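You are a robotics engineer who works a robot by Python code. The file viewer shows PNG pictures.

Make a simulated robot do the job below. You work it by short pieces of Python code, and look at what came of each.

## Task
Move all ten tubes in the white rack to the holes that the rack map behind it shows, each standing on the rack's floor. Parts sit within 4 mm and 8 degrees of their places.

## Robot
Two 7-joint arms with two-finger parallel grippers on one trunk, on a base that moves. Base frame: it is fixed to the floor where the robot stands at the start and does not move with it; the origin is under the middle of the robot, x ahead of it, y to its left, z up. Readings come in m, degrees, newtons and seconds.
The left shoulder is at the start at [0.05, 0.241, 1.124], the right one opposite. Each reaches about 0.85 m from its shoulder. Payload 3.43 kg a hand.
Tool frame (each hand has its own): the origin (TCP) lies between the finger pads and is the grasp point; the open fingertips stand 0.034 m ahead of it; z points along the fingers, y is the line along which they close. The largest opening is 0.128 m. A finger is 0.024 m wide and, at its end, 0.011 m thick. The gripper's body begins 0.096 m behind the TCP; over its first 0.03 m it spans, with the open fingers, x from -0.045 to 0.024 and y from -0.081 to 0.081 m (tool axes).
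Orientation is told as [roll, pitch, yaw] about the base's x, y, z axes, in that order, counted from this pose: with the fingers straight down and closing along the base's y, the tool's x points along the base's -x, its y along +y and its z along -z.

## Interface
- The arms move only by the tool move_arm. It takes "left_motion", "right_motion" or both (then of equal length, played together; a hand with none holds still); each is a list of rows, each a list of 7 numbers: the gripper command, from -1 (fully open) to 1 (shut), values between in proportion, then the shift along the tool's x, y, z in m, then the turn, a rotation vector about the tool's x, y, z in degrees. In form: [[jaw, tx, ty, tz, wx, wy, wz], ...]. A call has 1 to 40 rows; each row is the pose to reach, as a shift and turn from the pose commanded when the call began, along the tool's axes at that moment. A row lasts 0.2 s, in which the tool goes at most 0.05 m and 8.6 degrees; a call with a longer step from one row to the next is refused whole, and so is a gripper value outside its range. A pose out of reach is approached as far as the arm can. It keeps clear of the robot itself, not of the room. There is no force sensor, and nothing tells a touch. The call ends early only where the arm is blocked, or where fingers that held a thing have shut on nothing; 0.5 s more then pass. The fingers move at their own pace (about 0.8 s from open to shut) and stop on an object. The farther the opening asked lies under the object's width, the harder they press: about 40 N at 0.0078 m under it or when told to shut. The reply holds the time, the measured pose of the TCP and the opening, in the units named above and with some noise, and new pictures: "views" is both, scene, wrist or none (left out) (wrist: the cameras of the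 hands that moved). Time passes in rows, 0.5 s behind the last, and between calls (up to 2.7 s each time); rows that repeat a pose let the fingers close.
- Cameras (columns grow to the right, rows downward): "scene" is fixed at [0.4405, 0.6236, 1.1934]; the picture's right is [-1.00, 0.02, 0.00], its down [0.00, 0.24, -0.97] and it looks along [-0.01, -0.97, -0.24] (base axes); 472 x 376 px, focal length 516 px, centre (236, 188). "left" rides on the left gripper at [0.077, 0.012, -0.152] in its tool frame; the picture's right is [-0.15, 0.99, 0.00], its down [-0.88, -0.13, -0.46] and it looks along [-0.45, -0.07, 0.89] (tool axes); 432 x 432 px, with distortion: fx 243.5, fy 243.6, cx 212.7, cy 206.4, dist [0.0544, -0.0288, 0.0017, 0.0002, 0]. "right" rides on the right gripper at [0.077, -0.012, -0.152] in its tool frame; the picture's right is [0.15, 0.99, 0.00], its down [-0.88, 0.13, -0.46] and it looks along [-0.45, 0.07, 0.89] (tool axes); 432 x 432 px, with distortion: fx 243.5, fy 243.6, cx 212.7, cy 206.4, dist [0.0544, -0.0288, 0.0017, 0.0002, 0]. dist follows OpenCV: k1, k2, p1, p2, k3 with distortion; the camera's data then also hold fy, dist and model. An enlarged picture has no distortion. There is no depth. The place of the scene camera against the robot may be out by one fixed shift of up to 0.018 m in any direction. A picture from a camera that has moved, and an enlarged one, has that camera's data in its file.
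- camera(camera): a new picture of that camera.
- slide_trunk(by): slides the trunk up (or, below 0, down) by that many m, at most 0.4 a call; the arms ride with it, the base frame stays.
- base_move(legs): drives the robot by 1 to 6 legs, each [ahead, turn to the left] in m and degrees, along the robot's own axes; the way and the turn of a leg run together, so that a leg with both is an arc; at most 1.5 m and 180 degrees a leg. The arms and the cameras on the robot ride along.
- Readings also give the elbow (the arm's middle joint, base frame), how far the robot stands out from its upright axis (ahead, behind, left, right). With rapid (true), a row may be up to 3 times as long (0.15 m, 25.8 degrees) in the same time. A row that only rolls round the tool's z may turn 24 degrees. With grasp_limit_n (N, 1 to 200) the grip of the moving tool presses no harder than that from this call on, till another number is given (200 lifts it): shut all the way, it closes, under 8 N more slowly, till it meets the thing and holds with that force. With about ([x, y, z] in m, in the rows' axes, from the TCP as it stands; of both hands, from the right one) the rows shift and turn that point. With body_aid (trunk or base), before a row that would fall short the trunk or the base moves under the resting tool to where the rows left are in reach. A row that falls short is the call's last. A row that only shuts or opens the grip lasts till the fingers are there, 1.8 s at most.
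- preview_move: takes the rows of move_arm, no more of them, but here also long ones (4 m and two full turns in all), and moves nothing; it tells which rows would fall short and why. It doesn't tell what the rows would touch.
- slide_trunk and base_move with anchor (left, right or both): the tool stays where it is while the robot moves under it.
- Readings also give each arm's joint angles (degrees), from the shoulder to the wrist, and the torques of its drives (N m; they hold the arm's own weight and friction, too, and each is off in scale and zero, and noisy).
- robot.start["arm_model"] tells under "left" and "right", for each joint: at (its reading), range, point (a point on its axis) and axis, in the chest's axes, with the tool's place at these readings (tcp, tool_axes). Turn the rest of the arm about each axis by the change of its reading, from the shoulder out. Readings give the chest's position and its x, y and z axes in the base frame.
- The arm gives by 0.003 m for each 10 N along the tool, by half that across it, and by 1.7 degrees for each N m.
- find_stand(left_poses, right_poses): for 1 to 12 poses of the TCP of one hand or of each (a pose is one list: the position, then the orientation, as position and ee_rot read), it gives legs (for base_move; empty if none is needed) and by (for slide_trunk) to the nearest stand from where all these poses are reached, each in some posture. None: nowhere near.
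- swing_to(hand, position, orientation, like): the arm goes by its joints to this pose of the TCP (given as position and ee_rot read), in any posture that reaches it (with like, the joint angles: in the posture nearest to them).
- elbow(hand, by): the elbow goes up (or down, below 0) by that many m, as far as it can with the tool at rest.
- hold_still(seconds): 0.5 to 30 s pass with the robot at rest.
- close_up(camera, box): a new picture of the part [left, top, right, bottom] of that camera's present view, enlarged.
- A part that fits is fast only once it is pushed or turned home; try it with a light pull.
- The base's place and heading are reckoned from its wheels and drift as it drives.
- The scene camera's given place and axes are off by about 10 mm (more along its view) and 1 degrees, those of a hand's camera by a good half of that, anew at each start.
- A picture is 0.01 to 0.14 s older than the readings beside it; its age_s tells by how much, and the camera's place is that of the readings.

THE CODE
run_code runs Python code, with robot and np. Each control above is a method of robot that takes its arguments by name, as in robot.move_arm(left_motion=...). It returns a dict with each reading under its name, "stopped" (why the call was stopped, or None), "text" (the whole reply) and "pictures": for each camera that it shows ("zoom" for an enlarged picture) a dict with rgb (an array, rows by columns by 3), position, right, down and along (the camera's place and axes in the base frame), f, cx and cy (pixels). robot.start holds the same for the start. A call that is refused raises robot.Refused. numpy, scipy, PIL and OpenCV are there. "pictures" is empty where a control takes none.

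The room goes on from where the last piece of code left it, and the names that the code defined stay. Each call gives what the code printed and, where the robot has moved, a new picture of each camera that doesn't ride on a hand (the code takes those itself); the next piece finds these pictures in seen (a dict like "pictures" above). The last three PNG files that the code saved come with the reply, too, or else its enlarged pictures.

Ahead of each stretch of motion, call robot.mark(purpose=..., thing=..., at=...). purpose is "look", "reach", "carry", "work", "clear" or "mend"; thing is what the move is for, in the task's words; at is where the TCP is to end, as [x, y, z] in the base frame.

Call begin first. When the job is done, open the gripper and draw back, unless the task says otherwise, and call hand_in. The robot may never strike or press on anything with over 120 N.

Request:
begin()

```text
The code runs in /workdir/runs/start0.
time_s: 0.0
left_position: [0.4268, 0.1048, 1.1546]
left_ee_rot: [-0.1, -0.1, 0.1]
left_gripper_width: 0.128
left_joint angles: [116.3, 23.8, -76.8, 83.6, -66.6, 114.8, -112.1]
left_joint torques: [12.24, -0.4, 4.32, -2.42, 0.01, -0.03, 0.04]
left_elbow: [0.3095, 0.347, 1.2604]
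right_position: [0.257, -0.1652, 1.1721]
right_ee_rot: [0.0, -0.1, 0.0]
right_gripper_width: 0.1278
right_joint angles: [-10.5, 141.2, 59.6, 115.5, -28.0, 93.8, -118.5]
right_joint torques: [5.41, 2.94, 3.16, -5.46, 0.04, 0.02, 0.02]
right_elbow: [0.1039, -0.4211, 1.3709]
trunk travel left (down, up): [-0.296, 0.105]
robot x, y, heading: [-0.0022, 0.0035, -0.1]
stands out: [0.473, 0.28, 0.416, 0.492]
chest position: [-0.0004, -0.001, 1.1243]
chest axes: [[1.0, 0.0, 0.0], [0.0, 1.0, 0.0], [0.0, 0.0, 1.0]]
at 0 s; pictures: scene
```

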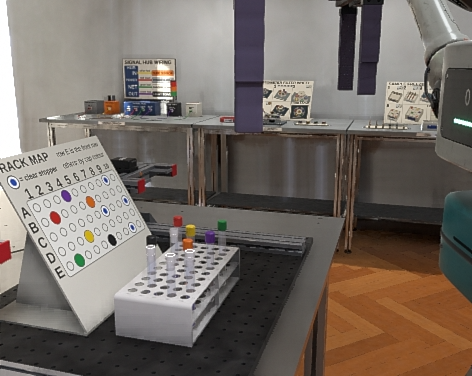

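```python
from PIL import Image
import cv2, json
print(robot.start.keys())
for k,v in robot.start.items():
    if k not in('pictures','text'): print(k, v)
def save(p,name,scale=1):
    im=Image.fromarray(p['rgb'])
    if scale!=1: im=im.resize((int(im.width*scale),int(im.height*scale)),Image.LANCZOS)
    im.save(name)
def info(p): return {k:v for k,v in p.items() if k!='rgb'}
r1=robot.close_up(camera='scene',box=[0,130,160,290]); p1=r1['pictures']['zoom']; save(p1,'map.png'); print(info(p1),p1['rgb'].shape)
r2=robot.close_up(camera='scene',box=[100,200,260,360]); p2=r2['pictures']['zoom']; save(p2,'rack.png'); print(info(p2))
r3=robot.camera(camera='left'); pL0=r3['pictures']['left']; save(pL0,'left.png',2); print(info(pL0))
```

```text
dict_keys(['stopped', 'text', 'time_s', 'left_position', 'left_ee_rot', 'left_gripper_width', 'left_joint angles', 'left_joint torques', 'left_elbow', 'right_position', 'right_ee_rot', 'right_gripper_width', 'right_joint angles', 'right_joint torques', 'right_elbow', 'trunk travel left (down, up)', 'robot x, y, heading', 'stands out', 'chest position', 'chest axes', 'pictures', 'arm_model'])
stopped None
time_s 0.0
left_position [0.4268, 0.1048, 1.1546]
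left_ee_rot [-0.1, -0.1, 0.1]
left_gripper_width 0.128
left_joint angles [116.3, 23.8, -76.8, 83.6, -66.6, 114.8, -112.1]
left_joint torques [12.24, -0.4, 4.32, -2.42, 0.01, -0.03, 0.04]
left_elbow [0.3095, 0.347, 1.2604]
right_position [0.257, -0.1652, 1.1721]
right_ee_rot [0.0, -0.1, 0.0]
right_gripper_width 0.1278
right_joint angles [-10.5, 141.2, 59.6, 115.5, -28.0, 93.8, -118.5]
right_joint torques [5.41, 2.94, 3.16, -5.46, 0.04, 0.02, 0.02]
right_elbow [0.1039, -0.4211, 1.3709]
trunk travel left (down, up) [-0.296, 0.105]
robot x, y, heading [-0.0022, 0.0035, -0.1]
stands out [0.473, 0.28, 0.416, 0.492]
chest position [-0.0004, -0.001, 1.1243]
chest axes [[1.0, 0.0, 0.0], [0.0, 1.0, 0.0], [0.0, 0.0, 1.0]]
arm_model {'left': {'at': [116.29, 23.79, -76.84, 83.62, -66.62, 114.83, -112.08], 'range': [[-66.0, 170.0], [-23.0, 147.0], [-147.0, 147.0], [2.0, 144.0], [-164.0, 164.0], [-115.0, 115.0], [-172.0, 172.0]], 'point': [[0.05, 0.1767, 0.0], [0.05, 0.2411, 0.0], [0.1263, 0.2787, 0.0377], [0.3093, 0.3484, 0.1332], [0.3578, 0.2776, 0.1808], [0.4274, 0.1061, 0.2666], [0.4274, 0.1061, 0.2116]], 'axis': [[0.0, -1.0, 0.0], [-0.443, 0.0, 0.8965], [-0.8204, -0.4033, -0.4053], [0.5136, -0.2083, -0.8324], [-0.3408, 0.8407, -0.4207], [0.9266, 0.3761, 0.0009], [-0.0012, 0.0004, 1.0]], 'slides': [False, False, False, False, False, False, False], 'tcp': [0.4276, 0.106, 0.0306], 'tool_axes': [[-1.0, -0.0003, -0.0012], [-0.0003, 1.0, -0.0004], [0.0012, -0.0004, -1.0]]}, 'right': {'at': [-10.52, 141.15, 59.63, 115.53, -28.03, 93.81, -118.52], 'range': [[-66.0, 170.0], [-23.0, 147.0], [-147.0, 147.0], [2.0, 144.0], [-164.0, 164.0], [-115.0, 115.0], [-172.0, 172.0]], 'point': [[0.05, -0.1768, 0.0], [0.05, -0.2412, 0.0], [0.0632, -0.2995, 0.0712], [0.106, -0.4222, 0.2462], [0.1594, -0.3435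, 0.2702], [0.2566, -0.1647, 0.2838], [0.2566, -0.1646, 0.2288]], 'axis': [[0.0, -1.0, 0.0], [-0.9832, 0.0, 0.1826], [0.1422, -0.6273, 0.7657], [-0.7904, 0.3937, 0.4693], [0.4764, 0.8767, 0.0668], [-0.8787, 0.4774, 0.0005], [-0.0003, 0.0005, -1.0]], 'slides': [False, False, False, False, False, False, False], 'tcp': [0.2565, -0.1646, 0.0478], 'tool_axes': [[-1.0, -0.0001, 0.0003], [-0.0001, 1.0, 0.0005], [-0.0003, 0.0005, -1.0]]}}
{'position': array([0.4405, 0.6236, 1.1934]), 'right': array([-0.9999,  0.0151,  0.    ]), 'down': array([ 0.0036,  0.2366, -0.9716]), 'along': array([-0.0147, -0.9715, -0.2366]), 'f': 1213.8, 'cx': 554.6, 'cy': 136.3, 'age_s': 0.095} (376, 472, 3)
{'position': array([0.4405, 0.6236, 1.1934]), 'right': array([-0.9999,  0.0151,  0.    ]), 'down': array([ 0.0036,  0.2366, -0.9716]), 'along': array([-0.0147, -0.9715, -0.2366]), 'f': 1213.8, 'cx': 367.6, 'cy': -28.2, 'age_s': 0.095}
{'position': array([0.3503, 0.1171, 1.3071]), 'right': array([ 0.1466,  0.9892, -0.0018]), 'down': array([ 0.8803, -0.1297,  0.4563]), 'along': array([ 0.4512, -0.0685, -0.8899]), 'f': 243.5, 'cx': 212.7, 'cy': 206.4, 'fy': 243.6, 'dist': array([ 0.0544, -0.0288,  0.0017,  0.0002,  0.    ]), 'model': 'radial', 'age_s': 0.014}
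at 0 s; pictures: map.png, rack.png, left.png
```

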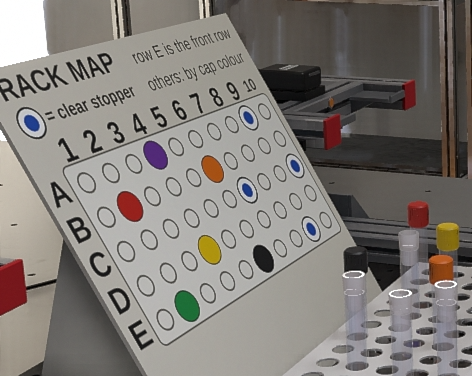

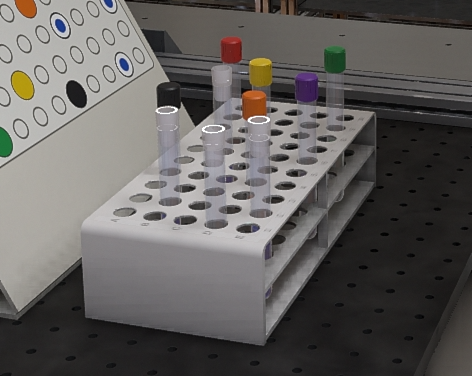

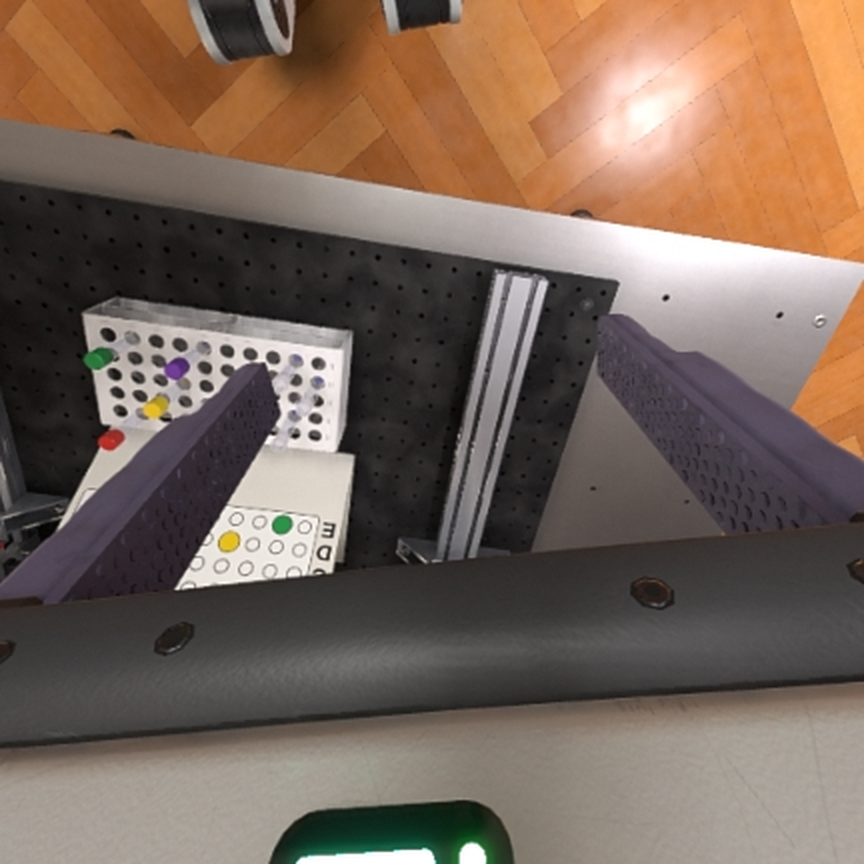

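```python
r=robot.camera(camera='right'); pR0=r['pictures']['right']; save(pR0,'right.png',2); print(info(pR0))
r=robot.close_up(camera='left',box=[30,120,190,280]); pLz=r['pictures']['zoom']; save(pLz,'leftz.png',2); print(info(pLz),pLz['rgb'].shape)
r=robot.close_up(camera='scene',box=[10,175,150,285]); p=r['pictures']['zoom']; save(p,'map.png',2); print(info(p))
```

```text
{'position': array([ 0.1774, -0.1751,  1.3239]), 'right': array([-1.484e-01,  9.889e-01,  8.000e-04]), 'down': array([0.8799, 0.1317, 0.4564]), 'along': array([ 0.4512,  0.0685, -0.8898]), 'f': 243.5, 'cx': 212.7, 'cy': 206.4, 'fy': 243.6, 'dist': array([ 0.0544, -0.0288,  0.0017,  0.0002,  0.    ]), 'model': 'radial', 'age_s': 0.029}
{'position': array([0.3503, 0.1171, 1.3071]), 'right': array([ 0.1466,  0.9892, -0.0018]), 'down': array([ 0.8803, -0.1297,  0.4563]), 'along': array([ 0.4512, -0.0685, -0.8899]), 'f': 661.3, 'cx': 489.6, 'cy': 233.4, 'age_s': 0.014} (432, 432, 3)
{'position': array([0.4405, 0.6236, 1.1934]), 'right': array([-0.9999,  0.0151,  0.    ]), 'down': array([ 0.0036,  0.2366, -0.9716]), 'along': array([-0.0147, -0.9715, -0.2366]), 'f': 1741.4, 'cx': 761.9, 'cy': 46.4, 'age_s': 0.095}
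at 0 s; pictures: right.png, leftz.png, map.png
```

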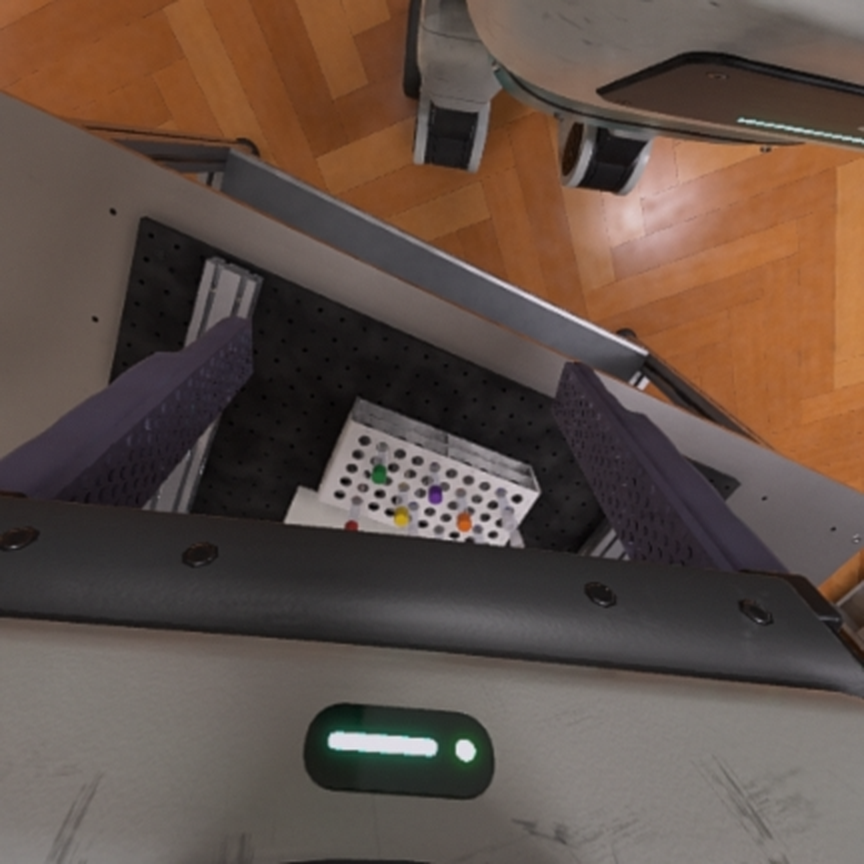

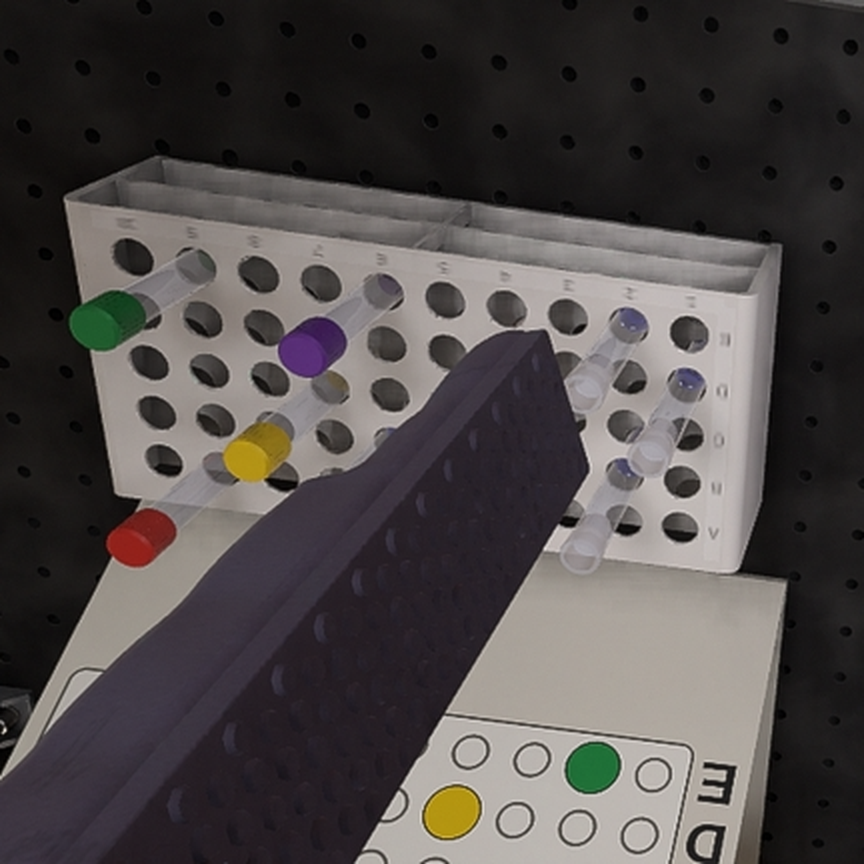

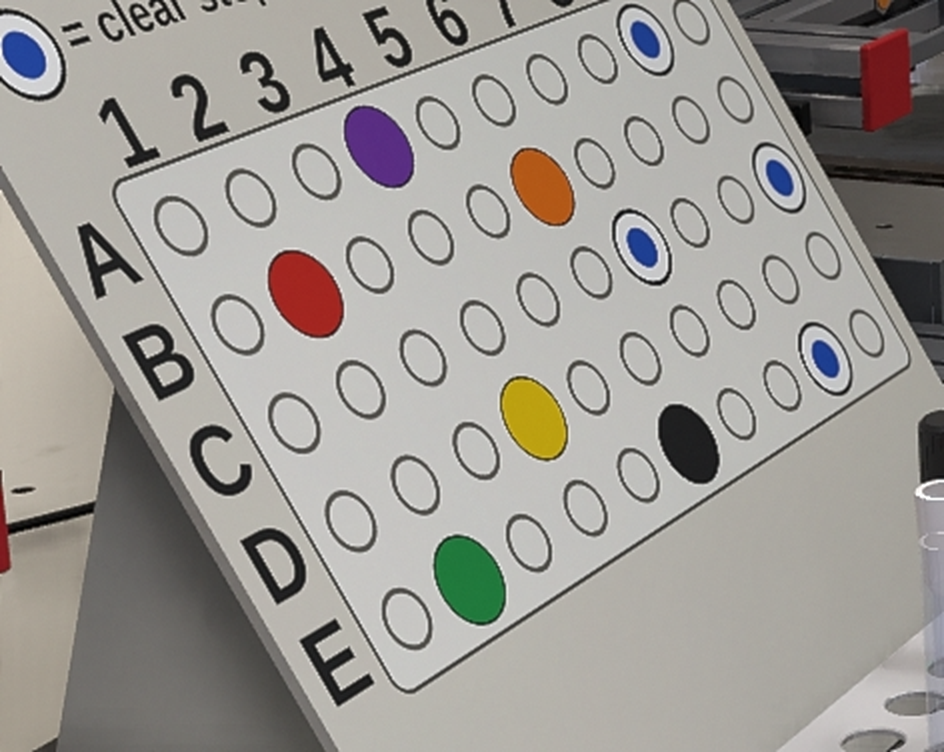

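```python
r=robot.close_up(camera='right',box=[150,170,280,300]); pRz=r['pictures']['zoom']; save(pRz,'rightz.png',2); print(info(pRz))
r=robot.close_up(camera='scene',box=[105,205,255,355]); pSz=r['pictures']['zoom']; save(pSz,'scenez.png',2); print(info(pSz))
r=robot.close_up(camera='scene',box=[135,210,240,300]); pSz2=r['pictures']['zoom']; save(pSz2,'scenez2.png',2); print(info(pSz2))
print(r['text'])
```

```text
{'position': array([ 0.1774, -0.1751,  1.3239]), 'right': array([-1.484e-01,  9.889e-01,  8.000e-04]), 'down': array([0.8799, 0.1317, 0.4564]), 'along': array([ 0.4512,  0.0685, -0.8898]), 'f': 812.9, 'cx': 208.4, 'cy': 122.0, 'age_s': 0.029}
{'position': array([0.4405, 0.6236, 1.1934]), 'right': array([-0.9999,  0.0151,  0.    ]), 'down': array([ 0.0036,  0.2366, -0.9716]), 'along': array([-0.0147, -0.9715, -0.2366]), 'f': 1294.8, 'cx': 376.4, 'cy': -42.6, 'age_s': 0.095}
{'position': array([0.4405, 0.6236, 1.1934]), 'right': array([-0.9999,  0.0151,  0.    ]), 'down': array([ 0.0036,  0.2366, -0.9716]), 'along': array([-0.0147, -0.9715, -0.2366]), 'f': 2157.9, 'cx': 438.6, 'cy': -91.9, 'age_s': 0.095}
4.18 times; it has an f, cx and cy of its own
at 0 s; pictures: rightz.png, scenez.png, scenez2.png
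```

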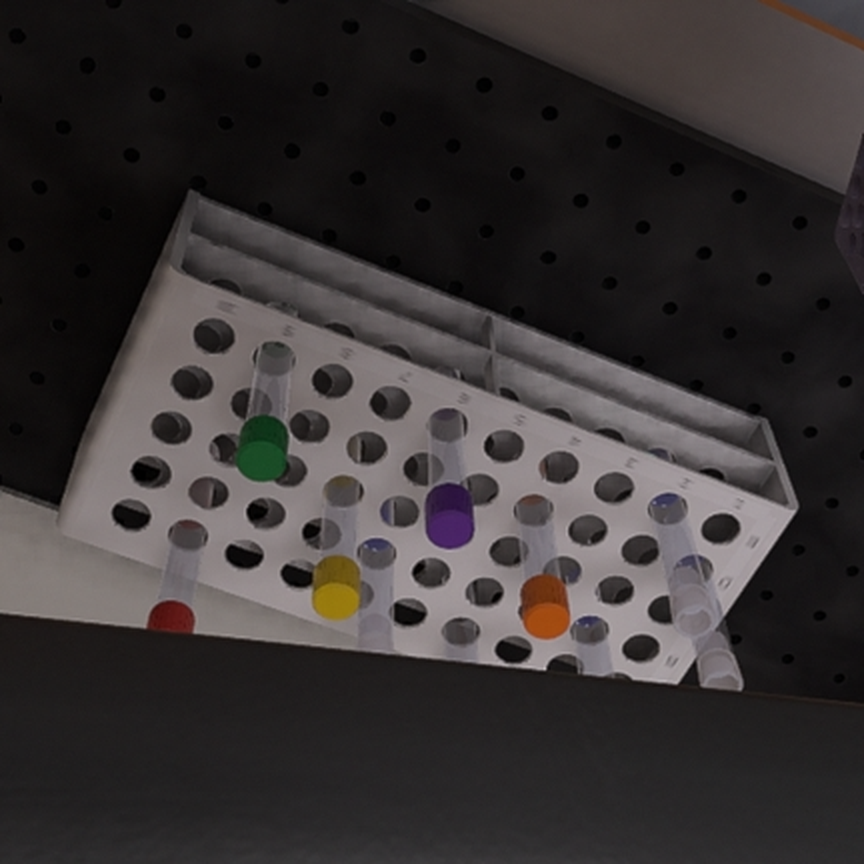

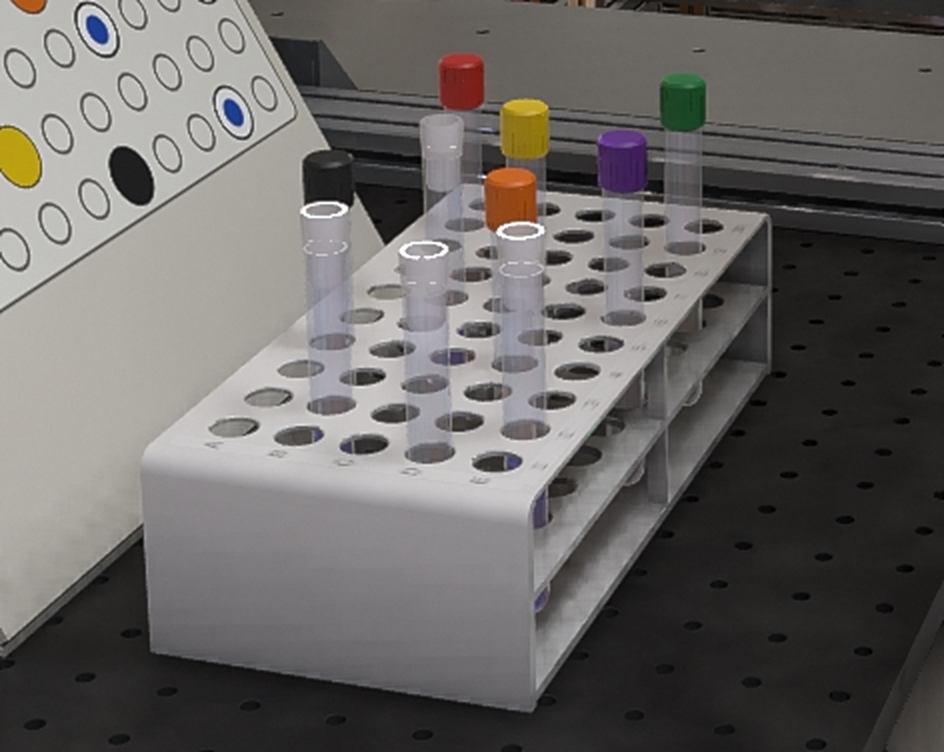

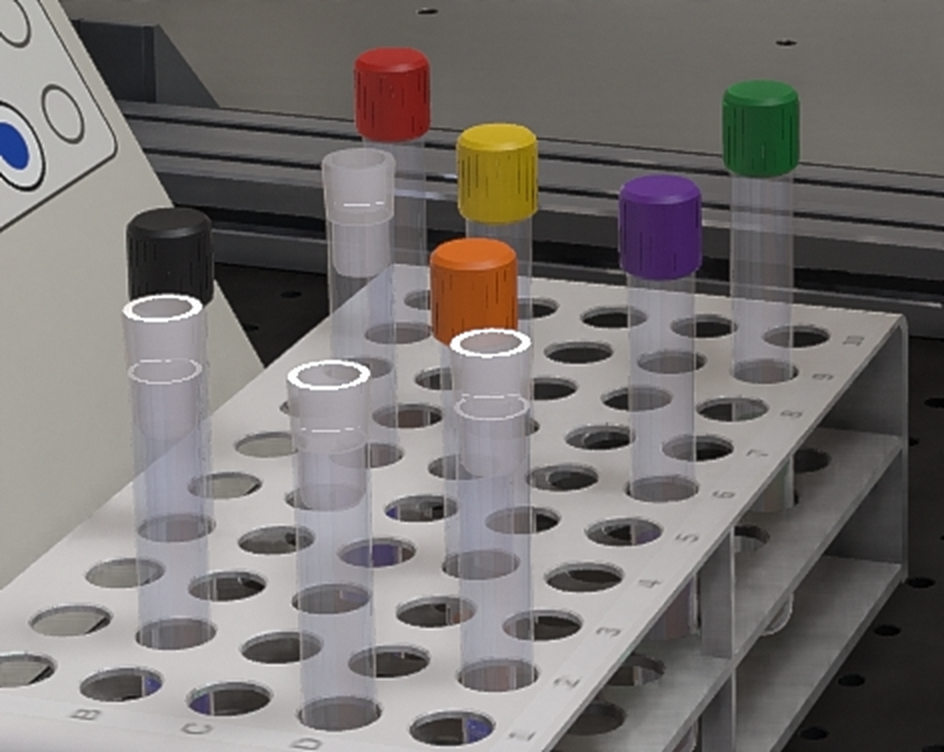

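```python
from scipy.optimize import least_squares
from scipy.spatial.transform import Rotation as Rot
def P(s):
    d={}
    for t in s.replace(' ','').replace('\n','').split(';'):
        if not t: continue
        n,c=t.split(':'); u,v=map(float,c.split(',')); d[n]=np.array([(u+.5)/2-.5,(v+.5)/2-.5])
    return d
oL=P("E10:132,257;E9:196,266;E8:258,274;E7:320,283;E6:383,291;E5:445,300;E4:506,308;E3:568,317;E2:628,325;E1:689,334;D9:203,319;D6:387,344;D1:686,386;C10:149,362;C9:209,370;C8:270,378;C6:390,394;B10:156,412;B9:215,420;B7:334,437;B1:682,481;A10:163,460;A1:679,527")
oR=P("E10:213,336;E9:274,358;E8:332,380;E7:390,402;E6:447,424;E5:503,445;E4:559,466;E3:613,487;E2:667,508;E1:721,528;D10:191,382;D8:309,426;D7:366,447;D4:533,510;D3:587,529;D2:641,549;C10:171,427;C7:343,490;C6:399,511;C4:508,551;C2:615,590;B10:151,471;B9:208,492;B8:265,513;B6:376,552;B5:431,572;B4:484,591;B2:589,630;B1:640,648;A10:131,514;A9:188,534;A8:244,554;A5:408,612;A4:461,631;A3:513,649")
oS=P("A1:233,427;B1:298,435;C1:364,444;D1:430,453;E1:497,462;A2:268,397;B2:331,405;C2:395,413;D2:459,421;E2:525,430;A3:300,369;B3:362,377;E3:552,401;E4:577,372;E5:601,344;E6:623,318;E9:685,248;E10:704,227;D10:649,221;C10:595,215")
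def rc(n): return 'ABCDE'.index(n[0]), int(n[1:])-1
def hole(n,rk):
    x,y,z,yaw,pa,pb=rk[:6]; i,j=rc(n)
    a=(2-i)*pa; b=(4.5-j)*pb
    c,s=np.cos(yaw),np.sin(yaw)
    return np.array([x+c*a-s*b,y+s*a+c*b,z])
def camR(p):
    M=np.array([p['right'],p['down'],p['along']]).T
    U,_,Vt=np.linalg.svd(M); return U@Vt
def campose(p,off=np.zeros(6)):
    R=camR(p); return np.array(p['position'])+R@off[:3], R@Rot.from_rotvec(off[3:]).as_matrix()
def proj(p,X,off=np.zeros(6)):
    c,R=campose(p,off); q=(np.atleast_2d(X)-c)@R
    x=q[:,0]/q[:,2]; y=q[:,1]/q[:,2]
    if 'dist' in p:
        k1,k2,p1,p2,k3=p['dist']; r2=x*x+y*y; d=1+k1*r2+k2*r2*r2+k3*r2**3
        x,y=x*d+2*p1*x*y+p2*(r2+2*x*x), y*d+p1*(r2+2*y*y)+2*p2*x*y
    return np.stack([p['f']*x+p['cx'],p.get('fy',p['f'])*y+p['cy']],1)
def res(v):
    rk=v[:6]; out=[]
    for k,(p,o,sp,sr) in enumerate([(pLz,oL,.004,.006),(pRz,oR,.004,.006),(pSz,oS,.012,.012)]):
        off=v[6+6*k:12+6*k]
        X=np.array([hole(n,rk) for n in o]); U=np.array(list(o.values()))
        out+= [((proj(p,X,off)-U)/.4).ravel(), off[:3]/sp, off[3:]/sr]
    return np.concatenate(out)
s=least_squares(res,np.r_[.5,-.1,.88,-.25,.022,.022,np.zeros(18)],x_scale='jac')
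np.set_printoptions(precision=4,suppress=True,linewidth=150)
print(s.x[:6],np.degrees(s.x[3])); print(s.x[6:].reshape(3,6)); print(np.sqrt(np.mean(s.fun**2)))
print(np.sqrt(np.diag(np.linalg.inv(s.jac.T@s.jac)))[:6])
rk=s.x[:6].copy(); offL,offR,offS=s.x[6:].reshape(3,6).copy()
def ray(p,uv,off=np.zeros(6)):
    c,R=campose(p,off)
    if 'dist' in p:
        K=np.array([[p['f'],0,p['cx']],[0,p['fy'],p['cy']],[0,0,1]])
        x,y=cv2.undistortPoints(np.array([[uv]],float),K,np.array(p['dist']))[0,0]
    else: x,y=(uv[0]-p['cx'])/p['f'],(uv[1]-p['cy'])/p['f']
    d=R@np.array([x,y,1]); return c,d/np.linalg.norm(d)
def tri(rays):
    A=sum(np.eye(3)-np.outer(d,d) for c,d in rays); b=sum((np.eye(3)-np.outer(d,d))@c for c,d in rays)
    X=np.linalg.solve(A,b); return X,[round(float(np.linalg.norm(np.cross(X-c,d))),4) for c,d in rays]
h=lambda u,v:((u+.5)/2-.5,(v+.5)/2-.5)
for n,l,r_,sc in [('E9',(94,328),(261,460),(683,80)),('E6',(304,354),(450,527),(622,138)),('C7',(248,459),(335,599),(525,107)),('A9',(132,544),None,(461,62)),('D4',None,(547,620),(511,177)),('E2',(585,394),(694,618),(520,231)),('D1',(649,457),(724,675),(424,250)),('B2',(580,554),None,(324,210))]:
    rays=[ray(p,h(*u),o) for p,u,o in[(pLz,l,offL),(pRz,r_,offR),(pSz,sc,offS)] if u]
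    X,e=tri(rays); print(n,X,X-hole(n,rk),e)
# rack corners
print('bottom E1 corner',tri([ray(pLz,h(781,244),offL),ray(pRz,h(766,418),offR),ray(pSz,h(533,712),offS)]))
print('bottom E10 corner',tri([ray(pLz,h(160,156),offL),ray(pRz,h(191,190),offR),ray(pSz,h(772,372),offS)]))
```

```text
[ 0.5162 -0.1171  0.8709 -0.2863  0.0197  0.021 ] -16.403305364119667
[[-0.0044 -0.0002  0.0044 -0.0009 -0.0016 -0.0087]
 [ 0.0038  0.0021 -0.0053 -0.0013  0.0009  0.0092]
 [ 0.0011  0.0161 -0.0051  0.0028 -0.0097 -0.0048]]
0.540347555256587
[0.0046 0.0034 0.0063 0.0039 0.0003 0.0003]
E9 [ 0.4579 -0.1762  0.9292] [0.0003 0.0005 0.0583] [0.0002, 0.0003, 0.0003]
E6 [ 0.475  -0.1166  0.9288] [-0.0005 -0.0005  0.058 ] [0.0002, 0.0004, 0.0005]
C7 [ 0.5071 -0.1479  0.9287] [-0.0001 -0.0005  0.0579] [0.0002, 0.0002, 0.0004]
A9 [ 0.5325 -0.1986  0.9283] [-0.0007  0.0003  0.0575] [0.0004, 0.0004]
D4 [ 0.5059 -0.081   0.9291] [-0.0003  0.0002  0.0582] [0.0001, 0.0001]
E2 [ 0.4993 -0.035   0.9292] [0.0001 0.0003 0.0583] [0.0004, 0.0006, 0.0005]
D1 [ 0.523  -0.0204  0.9288] [-0.001   0.0003  0.0579] [0.0006, 0.0019, 0.0013]
B2 [ 0.5555 -0.0521  0.9294] [-0.0004 -0.0001  0.0586] [0.0002, 0.0002]
bottom E1 corner (array([0.4949, 0.011 , 0.8112]), [0.0004, 0.0003, 0.0004])
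bottom E10 corner (array([ 0.4291, -0.2126,  0.8112]), [0.0006, 0.0005, 0.0009])
at 0 s; pictures: none, as the robot has not moved
```

```python
pFa=robot.close_up(camera='right',box=[0,140,140,280])['pictures']['zoom']; save(pFa,'fa.png',2)
pFb=robot.close_up(camera='right',box=[260,165,400,305])['pictures']['zoom']; save(pFb,'fb.png',2)
pFs=robot.close_up(camera='scene',box=[220,0,400,143])['pictures']['zoom']; save(pFs,'fs.png',2)
print(info(pFa),info(pFb),info(pFs))
```

```text
{'position': array([ 0.1774, -0.1751,  1.3239]), 'right': array([-0.1484,  0.9889,  0.0008]), 'down': array([0.8799, 0.1317, 0.4564]), 'along': array([ 0.4512,  0.0685, -0.8898]), 'f': 758.1, 'cx': 651.5, 'cy': 205.3, 'age_s': 0.029} {'position': array([ 0.1774, -0.1751,  1.3239]), 'right': array([-0.1484,  0.9889,  0.0008]), 'down': array([0.8799, 0.1317, 0.4564]), 'along': array([ 0.4512,  0.0685, -0.8898]), 'f': 758.5, 'cx': -142.4, 'cy': 128.5, 'age_s': 0.029} {'position': array([0.4405, 0.6236, 1.1934]), 'right': array([-0.9999,  0.0151,  0.    ]), 'down': array([ 0.0036,  0.2366, -0.9716]), 'along': array([-0.0147, -0.9715, -0.2366]), 'f': 1354.4, 'cx': 42.0, 'cy': 493.0, 'age_s': 0.095}
at 0 s; pictures: fa.png, fb.png, fs.png
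```

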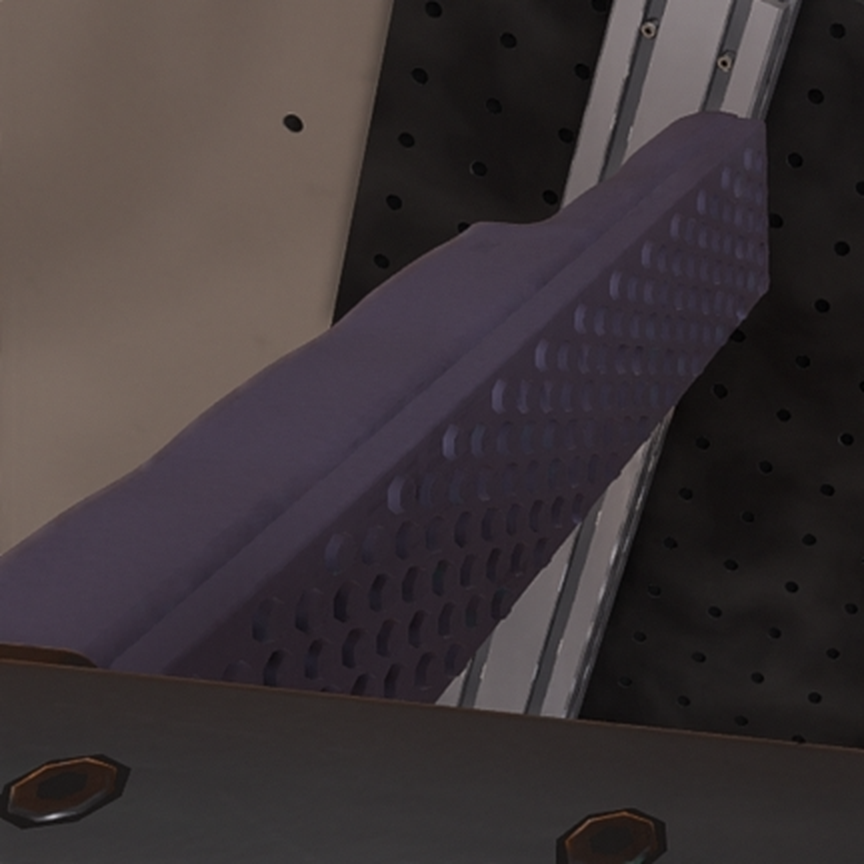

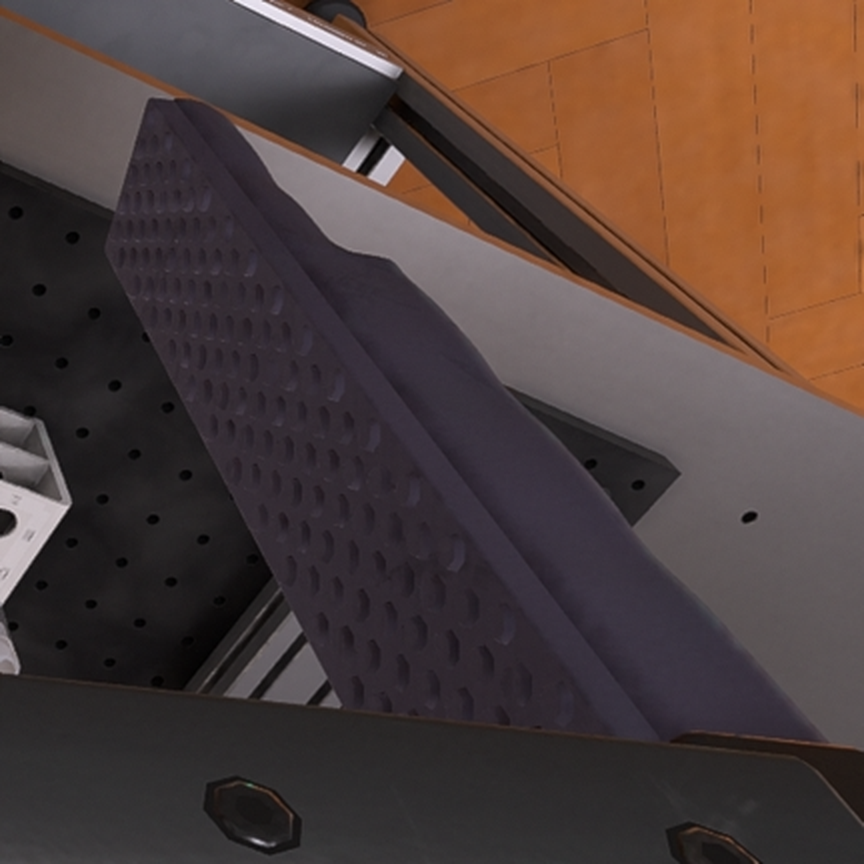

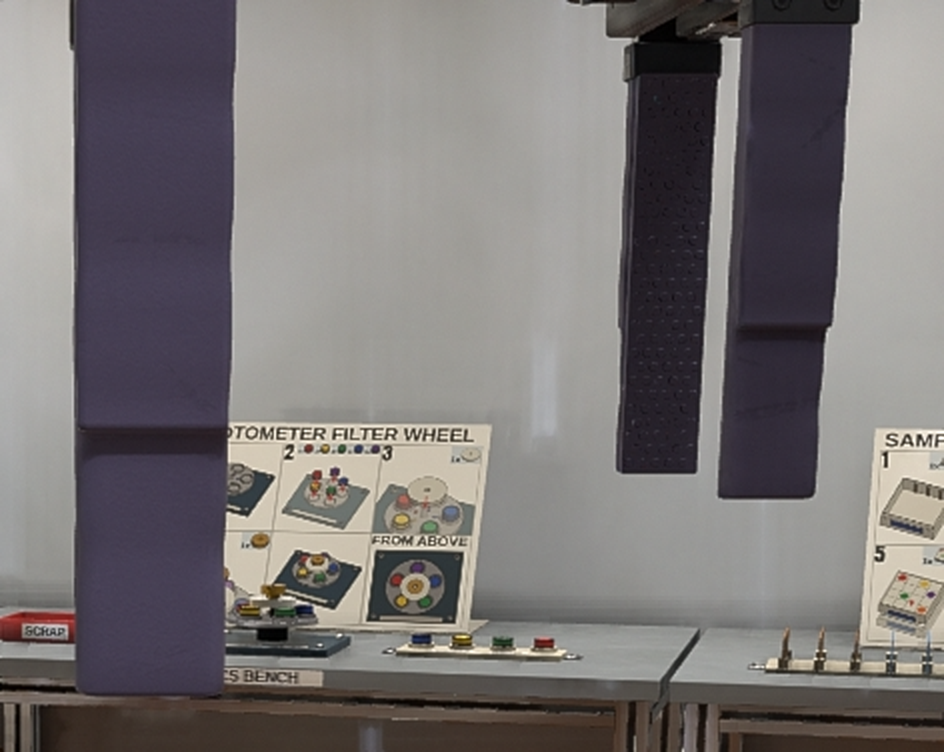

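```python
R0=np.diag([-1.,1,-1])
def toolR(e): return Rot.from_euler('xyz',e,degrees=True).as_matrix()@R0
st=robot.start
tR,RR=np.array(st['right_position']),toolR(st['right_ee_rot'])
tL,RL=np.array(st['left_position']),toolR(st['left_ee_rot'])
print('cam in tool',RR.T@(pFa['position']-tR),'\n',(RR.T@camR(pFa)).T)
w=.128
pts=[(pFa,(765,122),[.012,-w/2,.034]),(pFa,(770,291),[-.012,-w/2,.034]),(pFb,(149,99),[.012,w/2,.034]),(pFb,(104,252),[-.012,w/2,.034])]
edges=[(pFa,(436,703),-.012,-w/2),(pFb,(341,707),-.012,w/2),(pFa,(165,675),.012,-w/2),(pFb,(620,740),.012,w/2)]
for off in (np.zeros(6),offR):
    for p,u,X in pts:
        c,d=ray(p,h(*u),off); c=RR.T@(c-tR); d=RR.T@d
        print(X,c+d*(.034-c[2])/d[2])
def resf(v):
    off=v[:6]; out=[]
    for p,u,X in pts: out.append((proj(p,tR+RR@np.array(X),off)[0]-h(*u))/1.)
    for k,(p,u,x,y) in enumerate(edges): out.append((proj(p,tR+RR@np.array([x,y,v[6+k]]),off)[0]-h(*u))/2.)
    out+=[off[:3]/.004,off[3:]/.007]
    return np.concatenate(out)
s=least_squares(resf,np.r_[np.zeros(6),-.03,-.03,-.05,-.05],x_scale='jac'); print(s.x,s.fun)
# scene camera: fingertips
for nm,t,R_,sy,u in [('R near',tR,RR,1,(766,498)),('R far',tR,RR,-1,(657,473)),('L near',tL,RL,1,(149,695))]:
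    X=t+R_@np.array([0,sy*(.064+(.008 if sy>0 else 0)),.034])
    for off in (np.zeros(6),offS):
        c,d=ray(pFs,h(*u),off); print(nm,X,c+d*(X[1]-c[1])/d[1]-X)
# map board
print('map lower corner',tri([ray(pLz,h(787,580),offL),ray(pSz,h(3,645),offS)]))
print('map green',tri([ray(pLz,h(592,767),offL),ray(p1,(187,305),offS)]))
print('map yellow',tri([ray(pLz,h(452,811),offL),ray(p1,(209,249),offS)]))
```

```text
cam in tool [ 0.0793 -0.0099 -0.1519] 
 [[ 0.1484  0.9889 -0.0011]
 [-0.8808  0.1317 -0.4549]
 [-0.4497  0.0685  0.8906]]
[0.012, -0.064, 0.034] [ 0.0157 -0.0685  0.034 ]
[-0.012, -0.064, 0.034] [-0.0073 -0.0681  0.034 ]
[0.012, 0.064, 0.034] [0.0168 0.057  0.034 ]
[-0.012, 0.064, 0.034] [-0.0058  0.057   0.034 ]
[0.012, -0.064, 0.034] [ 0.0154 -0.066   0.034 ]
[-0.012, -0.064, 0.034] [-0.0084 -0.0658  0.034 ]
[0.012, 0.064, 0.034] [0.0153 0.0632 0.034 ]
[-0.012, 0.064, 0.034] [-0.0081  0.0632  0.034 ]
[ 0.0041  0.0056 -0.0018  0.0005  0.003   0.0093 -0.0549 -0.0547 -0.0823 -0.0827] [ 0.4756 -1.0825 -0.4617  0.5815  0.2465 -1.2722 -0.2496  1.4648  0.9398  0.7479 -0.437   0.2274 -0.2679 -0.2911 -0.1078  0.0787  1.0161  1.3887
 -0.4426  0.069   0.4274  1.3313]
R near [ 0.2571 -0.0932  1.1381] [-0.0059 -0.      0.0117]
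R near [ 0.2571 -0.0932  1.1381] [-0.0011 -0.     -0.0006]
R far [ 0.2571 -0.2292  1.1381] [-0.0074  0.      0.0112]
R far [ 0.2571 -0.2292  1.1381] [-0.0009  0.     -0.0008]
L near [0.4267 0.1767 1.1205] [-0.0037  0.      0.0137]
L near [0.4267 0.1767 1.1205] [-0.0003  0.     -0.0005]
map lower corner (array([ 0.6426, -0.0167,  0.8152]), [0.0002, 0.0002])
map green (array([ 0.668 , -0.0889,  0.8959]), [0.0005, 0.0005])
map yellow (array([ 0.6659, -0.1376,  0.9164]), [0.0003, 0.0003])
at 0 s; pictures: none, as the robot has not moved
```

```python
import itertools
init={'E9':'green','E6':'purple','C7':'yellow','A9':'red','E2':'clear','D1':'clear','B2':'clear','B6':'clear','D4':'orange','A4':'black'}
goal={'A4':'purple','A9':'clear','B2':'red','B6':'orange','C7':'clear','C10':'clear','D4':'yellow','E2':'green','E6':'black','E9':'clear'}
def clear(n,occ,yaw,w=.026,t=.0115):
    c,s_=np.cos(np.radians(yaw)),np.sin(np.radians(yaw)); best=1
    for m in occ:
        if m==n: continue
        d=hole(m,rk)-hole(n,rk); x=abs(c*d[0]+s_*d[1]); y=abs(-s_*d[0]+c*d[1])
        best=min(best,np.hypot(max(x-.012,0),max(y-w/2-t,0))-.0075)
    return best
chains={'B2':[('A9','B2')],'E2':[('E9','E2')],'B6':[('D4','B6'),('C7','D4')]}
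allh=[r+str(c) for r in 'ABCDE' for c in range(1,11)]
out=[]
for perm in itertools.permutations(chains):
    seq=[];free='C10'
    for k in perm:
        seq.append((k,free)); seq+=chains[k]; free=chains[k][-1][0]
    seq.append(('D1',free))
    for pos in range(len(seq)+1):
        for a,b in(('E6','A4'),('A4','E6')):
            for buf in allh:
                sq=seq[:pos]+[(a,buf),(b,a),(buf,b)]+seq[pos:]
                occ=dict(init); ok=True; cl=[]; L=0; last=None
                for s_,d_ in sq:
                    if d_ in occ: ok=False;break
                    cl+=[clear(s_,occ,12)]; occ[d_]=occ.pop(s_); cl+=[clear(d_,occ,12)]
                    L+=np.linalg.norm(hole(s_,rk)-hole(d_,rk))+(np.linalg.norm(hole(s_,rk)-hole(last,rk)) if last else 0); last=d_
                if ok and min(cl)>.004:
                    assert occ==goal
                    out.append((L,min(cl),sq,cl))
out.sort(key=lambda t:t[0])
for o in out[:5]: print(round(o[0],3),round(o[1],4),o[2])
print('swap first')
for o in [o for o in out if o[2][0][0] in('E6','A4')][:6]: print(round(o[0],3),round(o[1],4),o[2])
sq=[o for o in out if o[2][0][0]=='E6'][0][2]
for yaw in(-16,-5,0,5,10,15,20,30):
    occ=dict(init); cl=[]
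    for s_,d_ in sq:
        cl+=[clear(s_,occ,yaw)]; occ[d_]=occ.pop(s_); cl+=[clear(d_,occ,yaw)]
    print(yaw,np.round(np.array(cl)*1000).astype(int))
def rows_from(p0,Rr,poses):
    return [[float(j),*map(float,Rr.T@(np.array(p)-p0)),*map(float,Rot.from_matrix(Rr.T@R_).as_rotvec(degrees=True))] for j,p,R_ in poses]
Rw=toolR([0,0,10])
poses=[]
for n in('E6','A4','C10','A9','D1','B2'):
    X=hole(n,rk)
    poses+=[(0.6,[X[0],X[1],z],Rw) for z in(1.07,.935,1.07)]
print(robot.preview_move(right_motion=rows_from(tR,RR,poses))['text'])
```

```text
1.652 0.0078 [('B2', 'C10'), ('A9', 'B2'), ('B6', 'A9'), ('A4', 'B5'), ('E6', 'A4'), ('B5', 'E6'), ('D4', 'B6'), ('C7', 'D4'), ('E2', 'C7'), ('E9', 'E2'), ('D1', 'E9')]
1.66 0.0078 [('B2', 'C10'), ('A9', 'B2'), ('B6', 'A9'), ('E6', 'B5'), ('A4', 'E6'), ('B5', 'A4'), ('D4', 'B6'), ('C7', 'D4'), ('E2', 'C7'), ('E9', 'E2'), ('D1', 'E9')]
1.68 0.0078 [('B2', 'C10'), ('A9', 'B2'), ('B6', 'A9'), ('A4', 'B6'), ('E6', 'A4'), ('B6', 'E6'), ('D4', 'B6'), ('C7', 'D4'), ('E2', 'C7'), ('E9', 'E2'), ('D1', 'E9')]
1.683 0.0078 [('B2', 'C10'), ('A9', 'B2'), ('B6', 'A9'), ('D4', 'B6'), ('A4', 'D5'), ('E6', 'A4'), ('D5', 'E6'), ('C7', 'D4'), ('E2', 'C7'), ('E9', 'E2'), ('D1', 'E9')]
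1.685 0.0078 [('B6', 'C10'), ('E6', 'B5'), ('A4', 'E6'), ('B5', 'A4'), ('D4', 'B6'), ('C7', 'D4'), ('B2', 'C7'), ('A9', 'B2'), ('E2', 'A9'), ('E9', 'E2'), ('D1', 'E9')]
swap first
1.722 0.0078 [('E6', 'C3'), ('A4', 'E6'), ('C3', 'A4'), ('B2', 'C10'), ('A9', 'B2'), ('B6', 'A9'), ('D4', 'B6'), ('C7', 'D4'), ('E2', 'C7'), ('E9', 'E2'), ('D1', 'E9')]
1.762 0.0078 [('E6', 'C3'), ('A4', 'E6'), ('C3', 'A4'), ('B6', 'C10'), ('D4', 'B6'), ('C7', 'D4'), ('B2', 'C7'), ('A9', 'B2'), ('E2', 'A9'), ('E9', 'E2'), ('D1', 'E9')]
1.773 0.0078 [('E6', 'C3'), ('A4', 'E6'), ('C3', 'A4'), ('B6', 'C10'), ('D4', 'B6'), ('C7', 'D4'), ('E2', 'C7'), ('E9', 'E2'), ('B2', 'E9'), ('A9', 'B2'), ('D1', 'A9')]
1.775 0.0078 [('A4', 'C3'), ('E6', 'A4'), ('C3', 'E6'), ('B6', 'C10'), ('D4', 'B6'), ('C7', 'D4'), ('B2', 'C7'), ('A9', 'B2'), ('E2', 'A9'), ('E9', 'E2'), ('D1', 'E9')]
1.779 0.0078 [('A4', 'C3'), ('E6', 'A4'), ('C3', 'E6'), ('B2', 'C10'), ('A9', 'B2'), ('B6', 'A9'), ('D4', 'B6'), ('C7', 'D4'), ('E2', 'C7'), ('E9', 'E2'), ('D1', 'E9')]
1.783 0.0078 [('E6', 'D8'), ('A4', 'E6'), ('D8', 'A4'), ('B2', 'C10'), ('A9', 'B2'), ('B6', 'A9'), ('D4', 'B6'), ('C7', 'D4'), ('E2', 'C7'), ('E9', 'E2'), ('D1', 'E9')]
-16 [12  0 12 12  0 12 12 20 20 12  0 20 12  0  0 12  0  0 20  0  0 20]
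-5 [13  4 13 13  4 13 13 15 23 13  4 23 13  4  4 13  4  4 15  4  4 15]
0 [13  5 13 13  5 14 13 13 23 13  5 23 14  5  5 14  5  5 13  5  5 13]
5 [12  7 12 12  7 14 12 12 23 12  7 23 14  7  7 14  7  7 12  7  7 12]
10 [11  7 11 11  7 14 11 11 24 11  7 24 14  7  7 14  7  7 11  7  7 11]
15 [10  8 10 10  8 14 10 10 24 10  8 24 14  8  8 14  8  8 10  8  8 10]
20 [10  9 10 10  9 14 10 10 25 10  9 25 14  9  9 14  9  9 10  9  9 10]
30 [11  9 11 11  9 12 11 11 23 11  9 23 12  9  9 12  9  9 11  9  9 11]
right hand would fall short: row 1, 2, 3, 4, 5, 6, 7, 10, 11, 12, 13, 14, 15, 16, 17, 18 (row 1: joint 2 at its end (1 is at the shoulder); short by 0.074 m and 3.0 degrees; another posture of the arm reaches the last pose; with body_aid the robot looks for a place from which the rows are in reach)
at 0 s; pictures: scene
```

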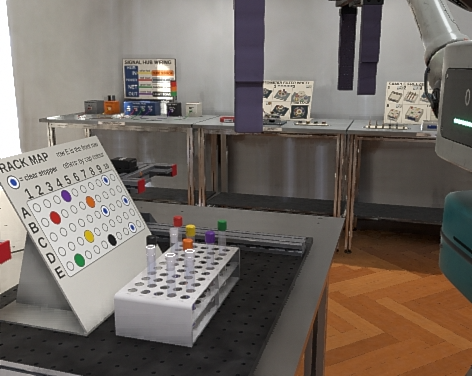

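```python
AM=st['arm_model']
def fk(side,q,full=False):
    m=AM[side]; Rr=np.eye(3); t=np.zeros(3); pts_=[]
    for i in range(7):
        a=np.array(m['axis'][i]); a/=np.linalg.norm(a); p=np.array(m['point'][i])
        pts_.append(Rr@p+t)
        Ri=Rot.from_rotvec(a*np.radians(q[i]-m['at'][i])).as_matrix()
        t=t+Rr@(p-Ri@p); Rr=Rr@Ri
    T=Rr@np.array(m['tcp'])+t; Ro=Rr@np.array(m['tool_axes']).T
    return (T,Ro,np.array(pts_)) if full else (T,Ro)
def ik(side,X,Rr,q0,chest,wreg=1e-3):
    rg=np.array(AM[side]['range']); mid=rg.mean(1); half=(rg[:,1]-rg[:,0])/2
    def f(q):
        T,Ro=fk(side,q)
        return np.r_[(T+chest-X)*10,Rot.from_matrix(Rr.T@Ro).as_rotvec()*3,wreg*((q-mid)/half)**3*10]
    s=least_squares(f,np.clip(q0,rg[:,0]+.1,rg[:,1]-.1),bounds=(rg[:,0],rg[:,1]),max_nfev=100)
    return s.x,np.linalg.norm(s.fun[:6]),np.min(np.minimum(s.x-rg[:,0],rg[:,1]-s.x))
rng=np.random.default_rng(0)
for side in('right','left'):
  for dz in(0,.1):
    chest=np.array([0,0,1.1243+dz]); rg=np.array(AM[side]['range']); sols=[]
    for k in range(12):
        q,e,m=ik(side,np.array([.516,-.117,1.02]),Rw,rng.uniform(rg[:,0],rg[:,1]) if k else AM[side]['at'],chest)
        if e<.005 and not any(np.abs(q-s_).max()<8 for s_ in sols): sols.append(q); print(side,dz,k,q.round(0),round(m),fk(side,q,True)[2][3]+chest)
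print(robot.preview_move(left_motion=rows_from(tL,RL,poses))['text'])
print(robot.find_stand(right_poses=[[*map(float,p),0,0,10] for _,p,_ in poses[:12]])['text'])
```

```text
right 0 7 [ 113.   23. -102.   78.  -69.   92. -137.] 23 [ 0.3208 -0.3448  1.236 ]
right 0 9 [ 112.   23. -100.   78.  110.  -94.   43.] 21 [ 0.3226 -0.3456  1.2305]
right 0.1 3 [100.  25. -98.  83.  99. -87.  47.] 28 [ 0.335  -0.3565  1.2692]
right 0.1 9 [ 101.   25. -101.   83.  -79.   85. -134.] 30 [ 0.3341 -0.3554  1.2769]
left 0 0 [ 106.  -23.  -92.   27.  -76.   99. -119.] 0 [0.3166 0.1016 1.2017]
left 0 9 [ 106.  -23.  -89.   27.  102. -100.   62.] 0 [0.3173 0.1016 1.1992]
left 0.1 0 [  96.  -18.  -96.   39.  -80.   90. -113.] 5 [0.3363 0.1241 1.2535]
left 0.1 2 [ 94. -18. -91.  39.  94. -92.  67.] 5 [0.3372 0.1247 1.2456]
left hand would fall short: row 3, 4, 5, 6, 7, 8, 9, 10, 11, 12, 13, 16, 18 (row 3: the arm would meet the robot's body; short by 0.01 m and 0.0 degrees; the last pose is in reach with the trunk moved by 0.05 m; with body_aid the robot looks for a place from which the rows are in reach)
legs: [[0.0, 45.0], [0.1061, 0.0], [0.0, -45.0]]
by: 0.0
at 0 s; pictures: scene
```

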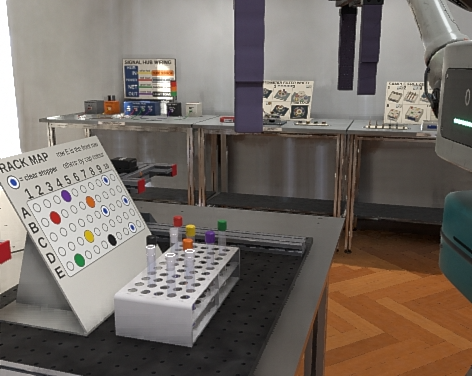

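```python
qn=np.array([110,23,-102,78,-72,92,-137.])
for yaw in(5,12):
  for dz in(0,.05,.09):
    chest=np.array([0,0,1.1243+dz]); ms=[]
    for n in('E6','A4','C10','A9','D1','B2','E2','E9'):
        X=hole(n,rk)
        for z in(.935,1.065):
            q,e,m=ik('right',np.array([X[0],X[1],z]),toolR([0,0,yaw]),qn,chest); ms.append(round(m) if e<.005 else -1)
            if yaw==12 and dz==0: print(n,z,q.round(0))
    print(yaw,dz,ms)
for n in('E6','A4','C10','A9','D1','B2'):
    X=hole(n,rk)
    print(n,[robot.find_stand(right_poses=[[float(X[0]),float(X[1]),z,0,0,10]])['text'].split('\nat')[0] for z in(.935,1.065)])
```

```text
5 0 [30, 21, 27, 17, 28, 17, 27, 17, 29, 18, 27, 16, 30, 20, 29, 19]
5 0.05 [33, 25, 31, 21, 31, 21, 31, 21, 32, 23, 31, 21, 33, 25, 32, 23]
5 0.09 [35, 27, 33, 24, 34, 25, 34, 24, 32, 26, 33, 24, 35, 27, 34, 26]
E6 0.935 [ 105.   29. -101.   94.  -77.   85. -129.]
E6 1.065 [ 120.   26. -101.   85.  -63.   95. -134.]
A4 0.935 [ 101.   16. -100.   66.  -78.   88. -144.]
A4 1.065 [ 114.   11. -101.   54.  -67.   99. -150.]
C10 0.935 [ 104.   42. -101.   95.  -80.   88. -140.]
C10 1.065 [ 120.   37. -103.   86.  -67.   98. -145.]
A9 0.935 [ 102.   35. -100.   82.  -80.   88. -146.]
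A9 1.065 [ 118.   30. -103.   72.  -68.   99. -151.]
D1 0.935 [ 102.    9. -100.   69.  -76.   87. -133.]
D1 1.065 [ 116.    5. -100.   58.  -64.   97. -139.]
B2 0.935 [ 100.   10. -100.   63.  -77.   88. -140.]
B2 1.065 [ 114.    5. -101.   51.  -66.   99. -147.]
E2 0.935 [ 103.   14. -101.   79.  -76.   85. -128.]
E2 1.065 [ 118.   10. -101.   69.  -63.   95. -134.]
E9 0.935 [ 105.   40. -101.  102.  -79.   87. -132.]
E9 1.065 [ 122.   37. -102.   93.  -64.   97. -137.]
12 0 [30, 20, 27, 16, 27, 17, 26, 16, 28, 18, 27, 16, 30, 20, 28, 18]
12 0.05 [33, 24, 29, 21, 31, 21, 27, 21, 31, 23, 30, 21, 33, 24, 32, 23]
12 0.09 [35, 27, 29, 24, 33, 24, 27, 24, 32, 26, 32, 24, 35, 27, 34, 26]
E6 ['legs: []\nby: 0.0', 'legs: []\nby: 0.0']
A4 ['legs: [[0.0, 15.0]]\nby: 0.0', 'legs: [[0.0, 45.0], [0.1061, 0.0], [0.0, -45.0]]\nby: 0.0']
C10 ['legs: []\nby: 0.0', 'legs: []\nby: 0.0']
A9 ['legs: []\nby: 0.0', 'legs: []\nby: 0.1']
D1 ['legs: [[0.0, 15.0]]\nby: 0.0', 'legs: [[0.0, 45.0], [0.1061, 0.0], [0.0, -45.0]]\nby: 0.0']
B2 ['legs: [[0.0, 15.0]]\nby: 0.0', 'legs: [[0.0, 45.0], [0.1061, 0.0], [0.0, -45.0]]\nby: 0.0']
at 0 s; pictures: scene
```

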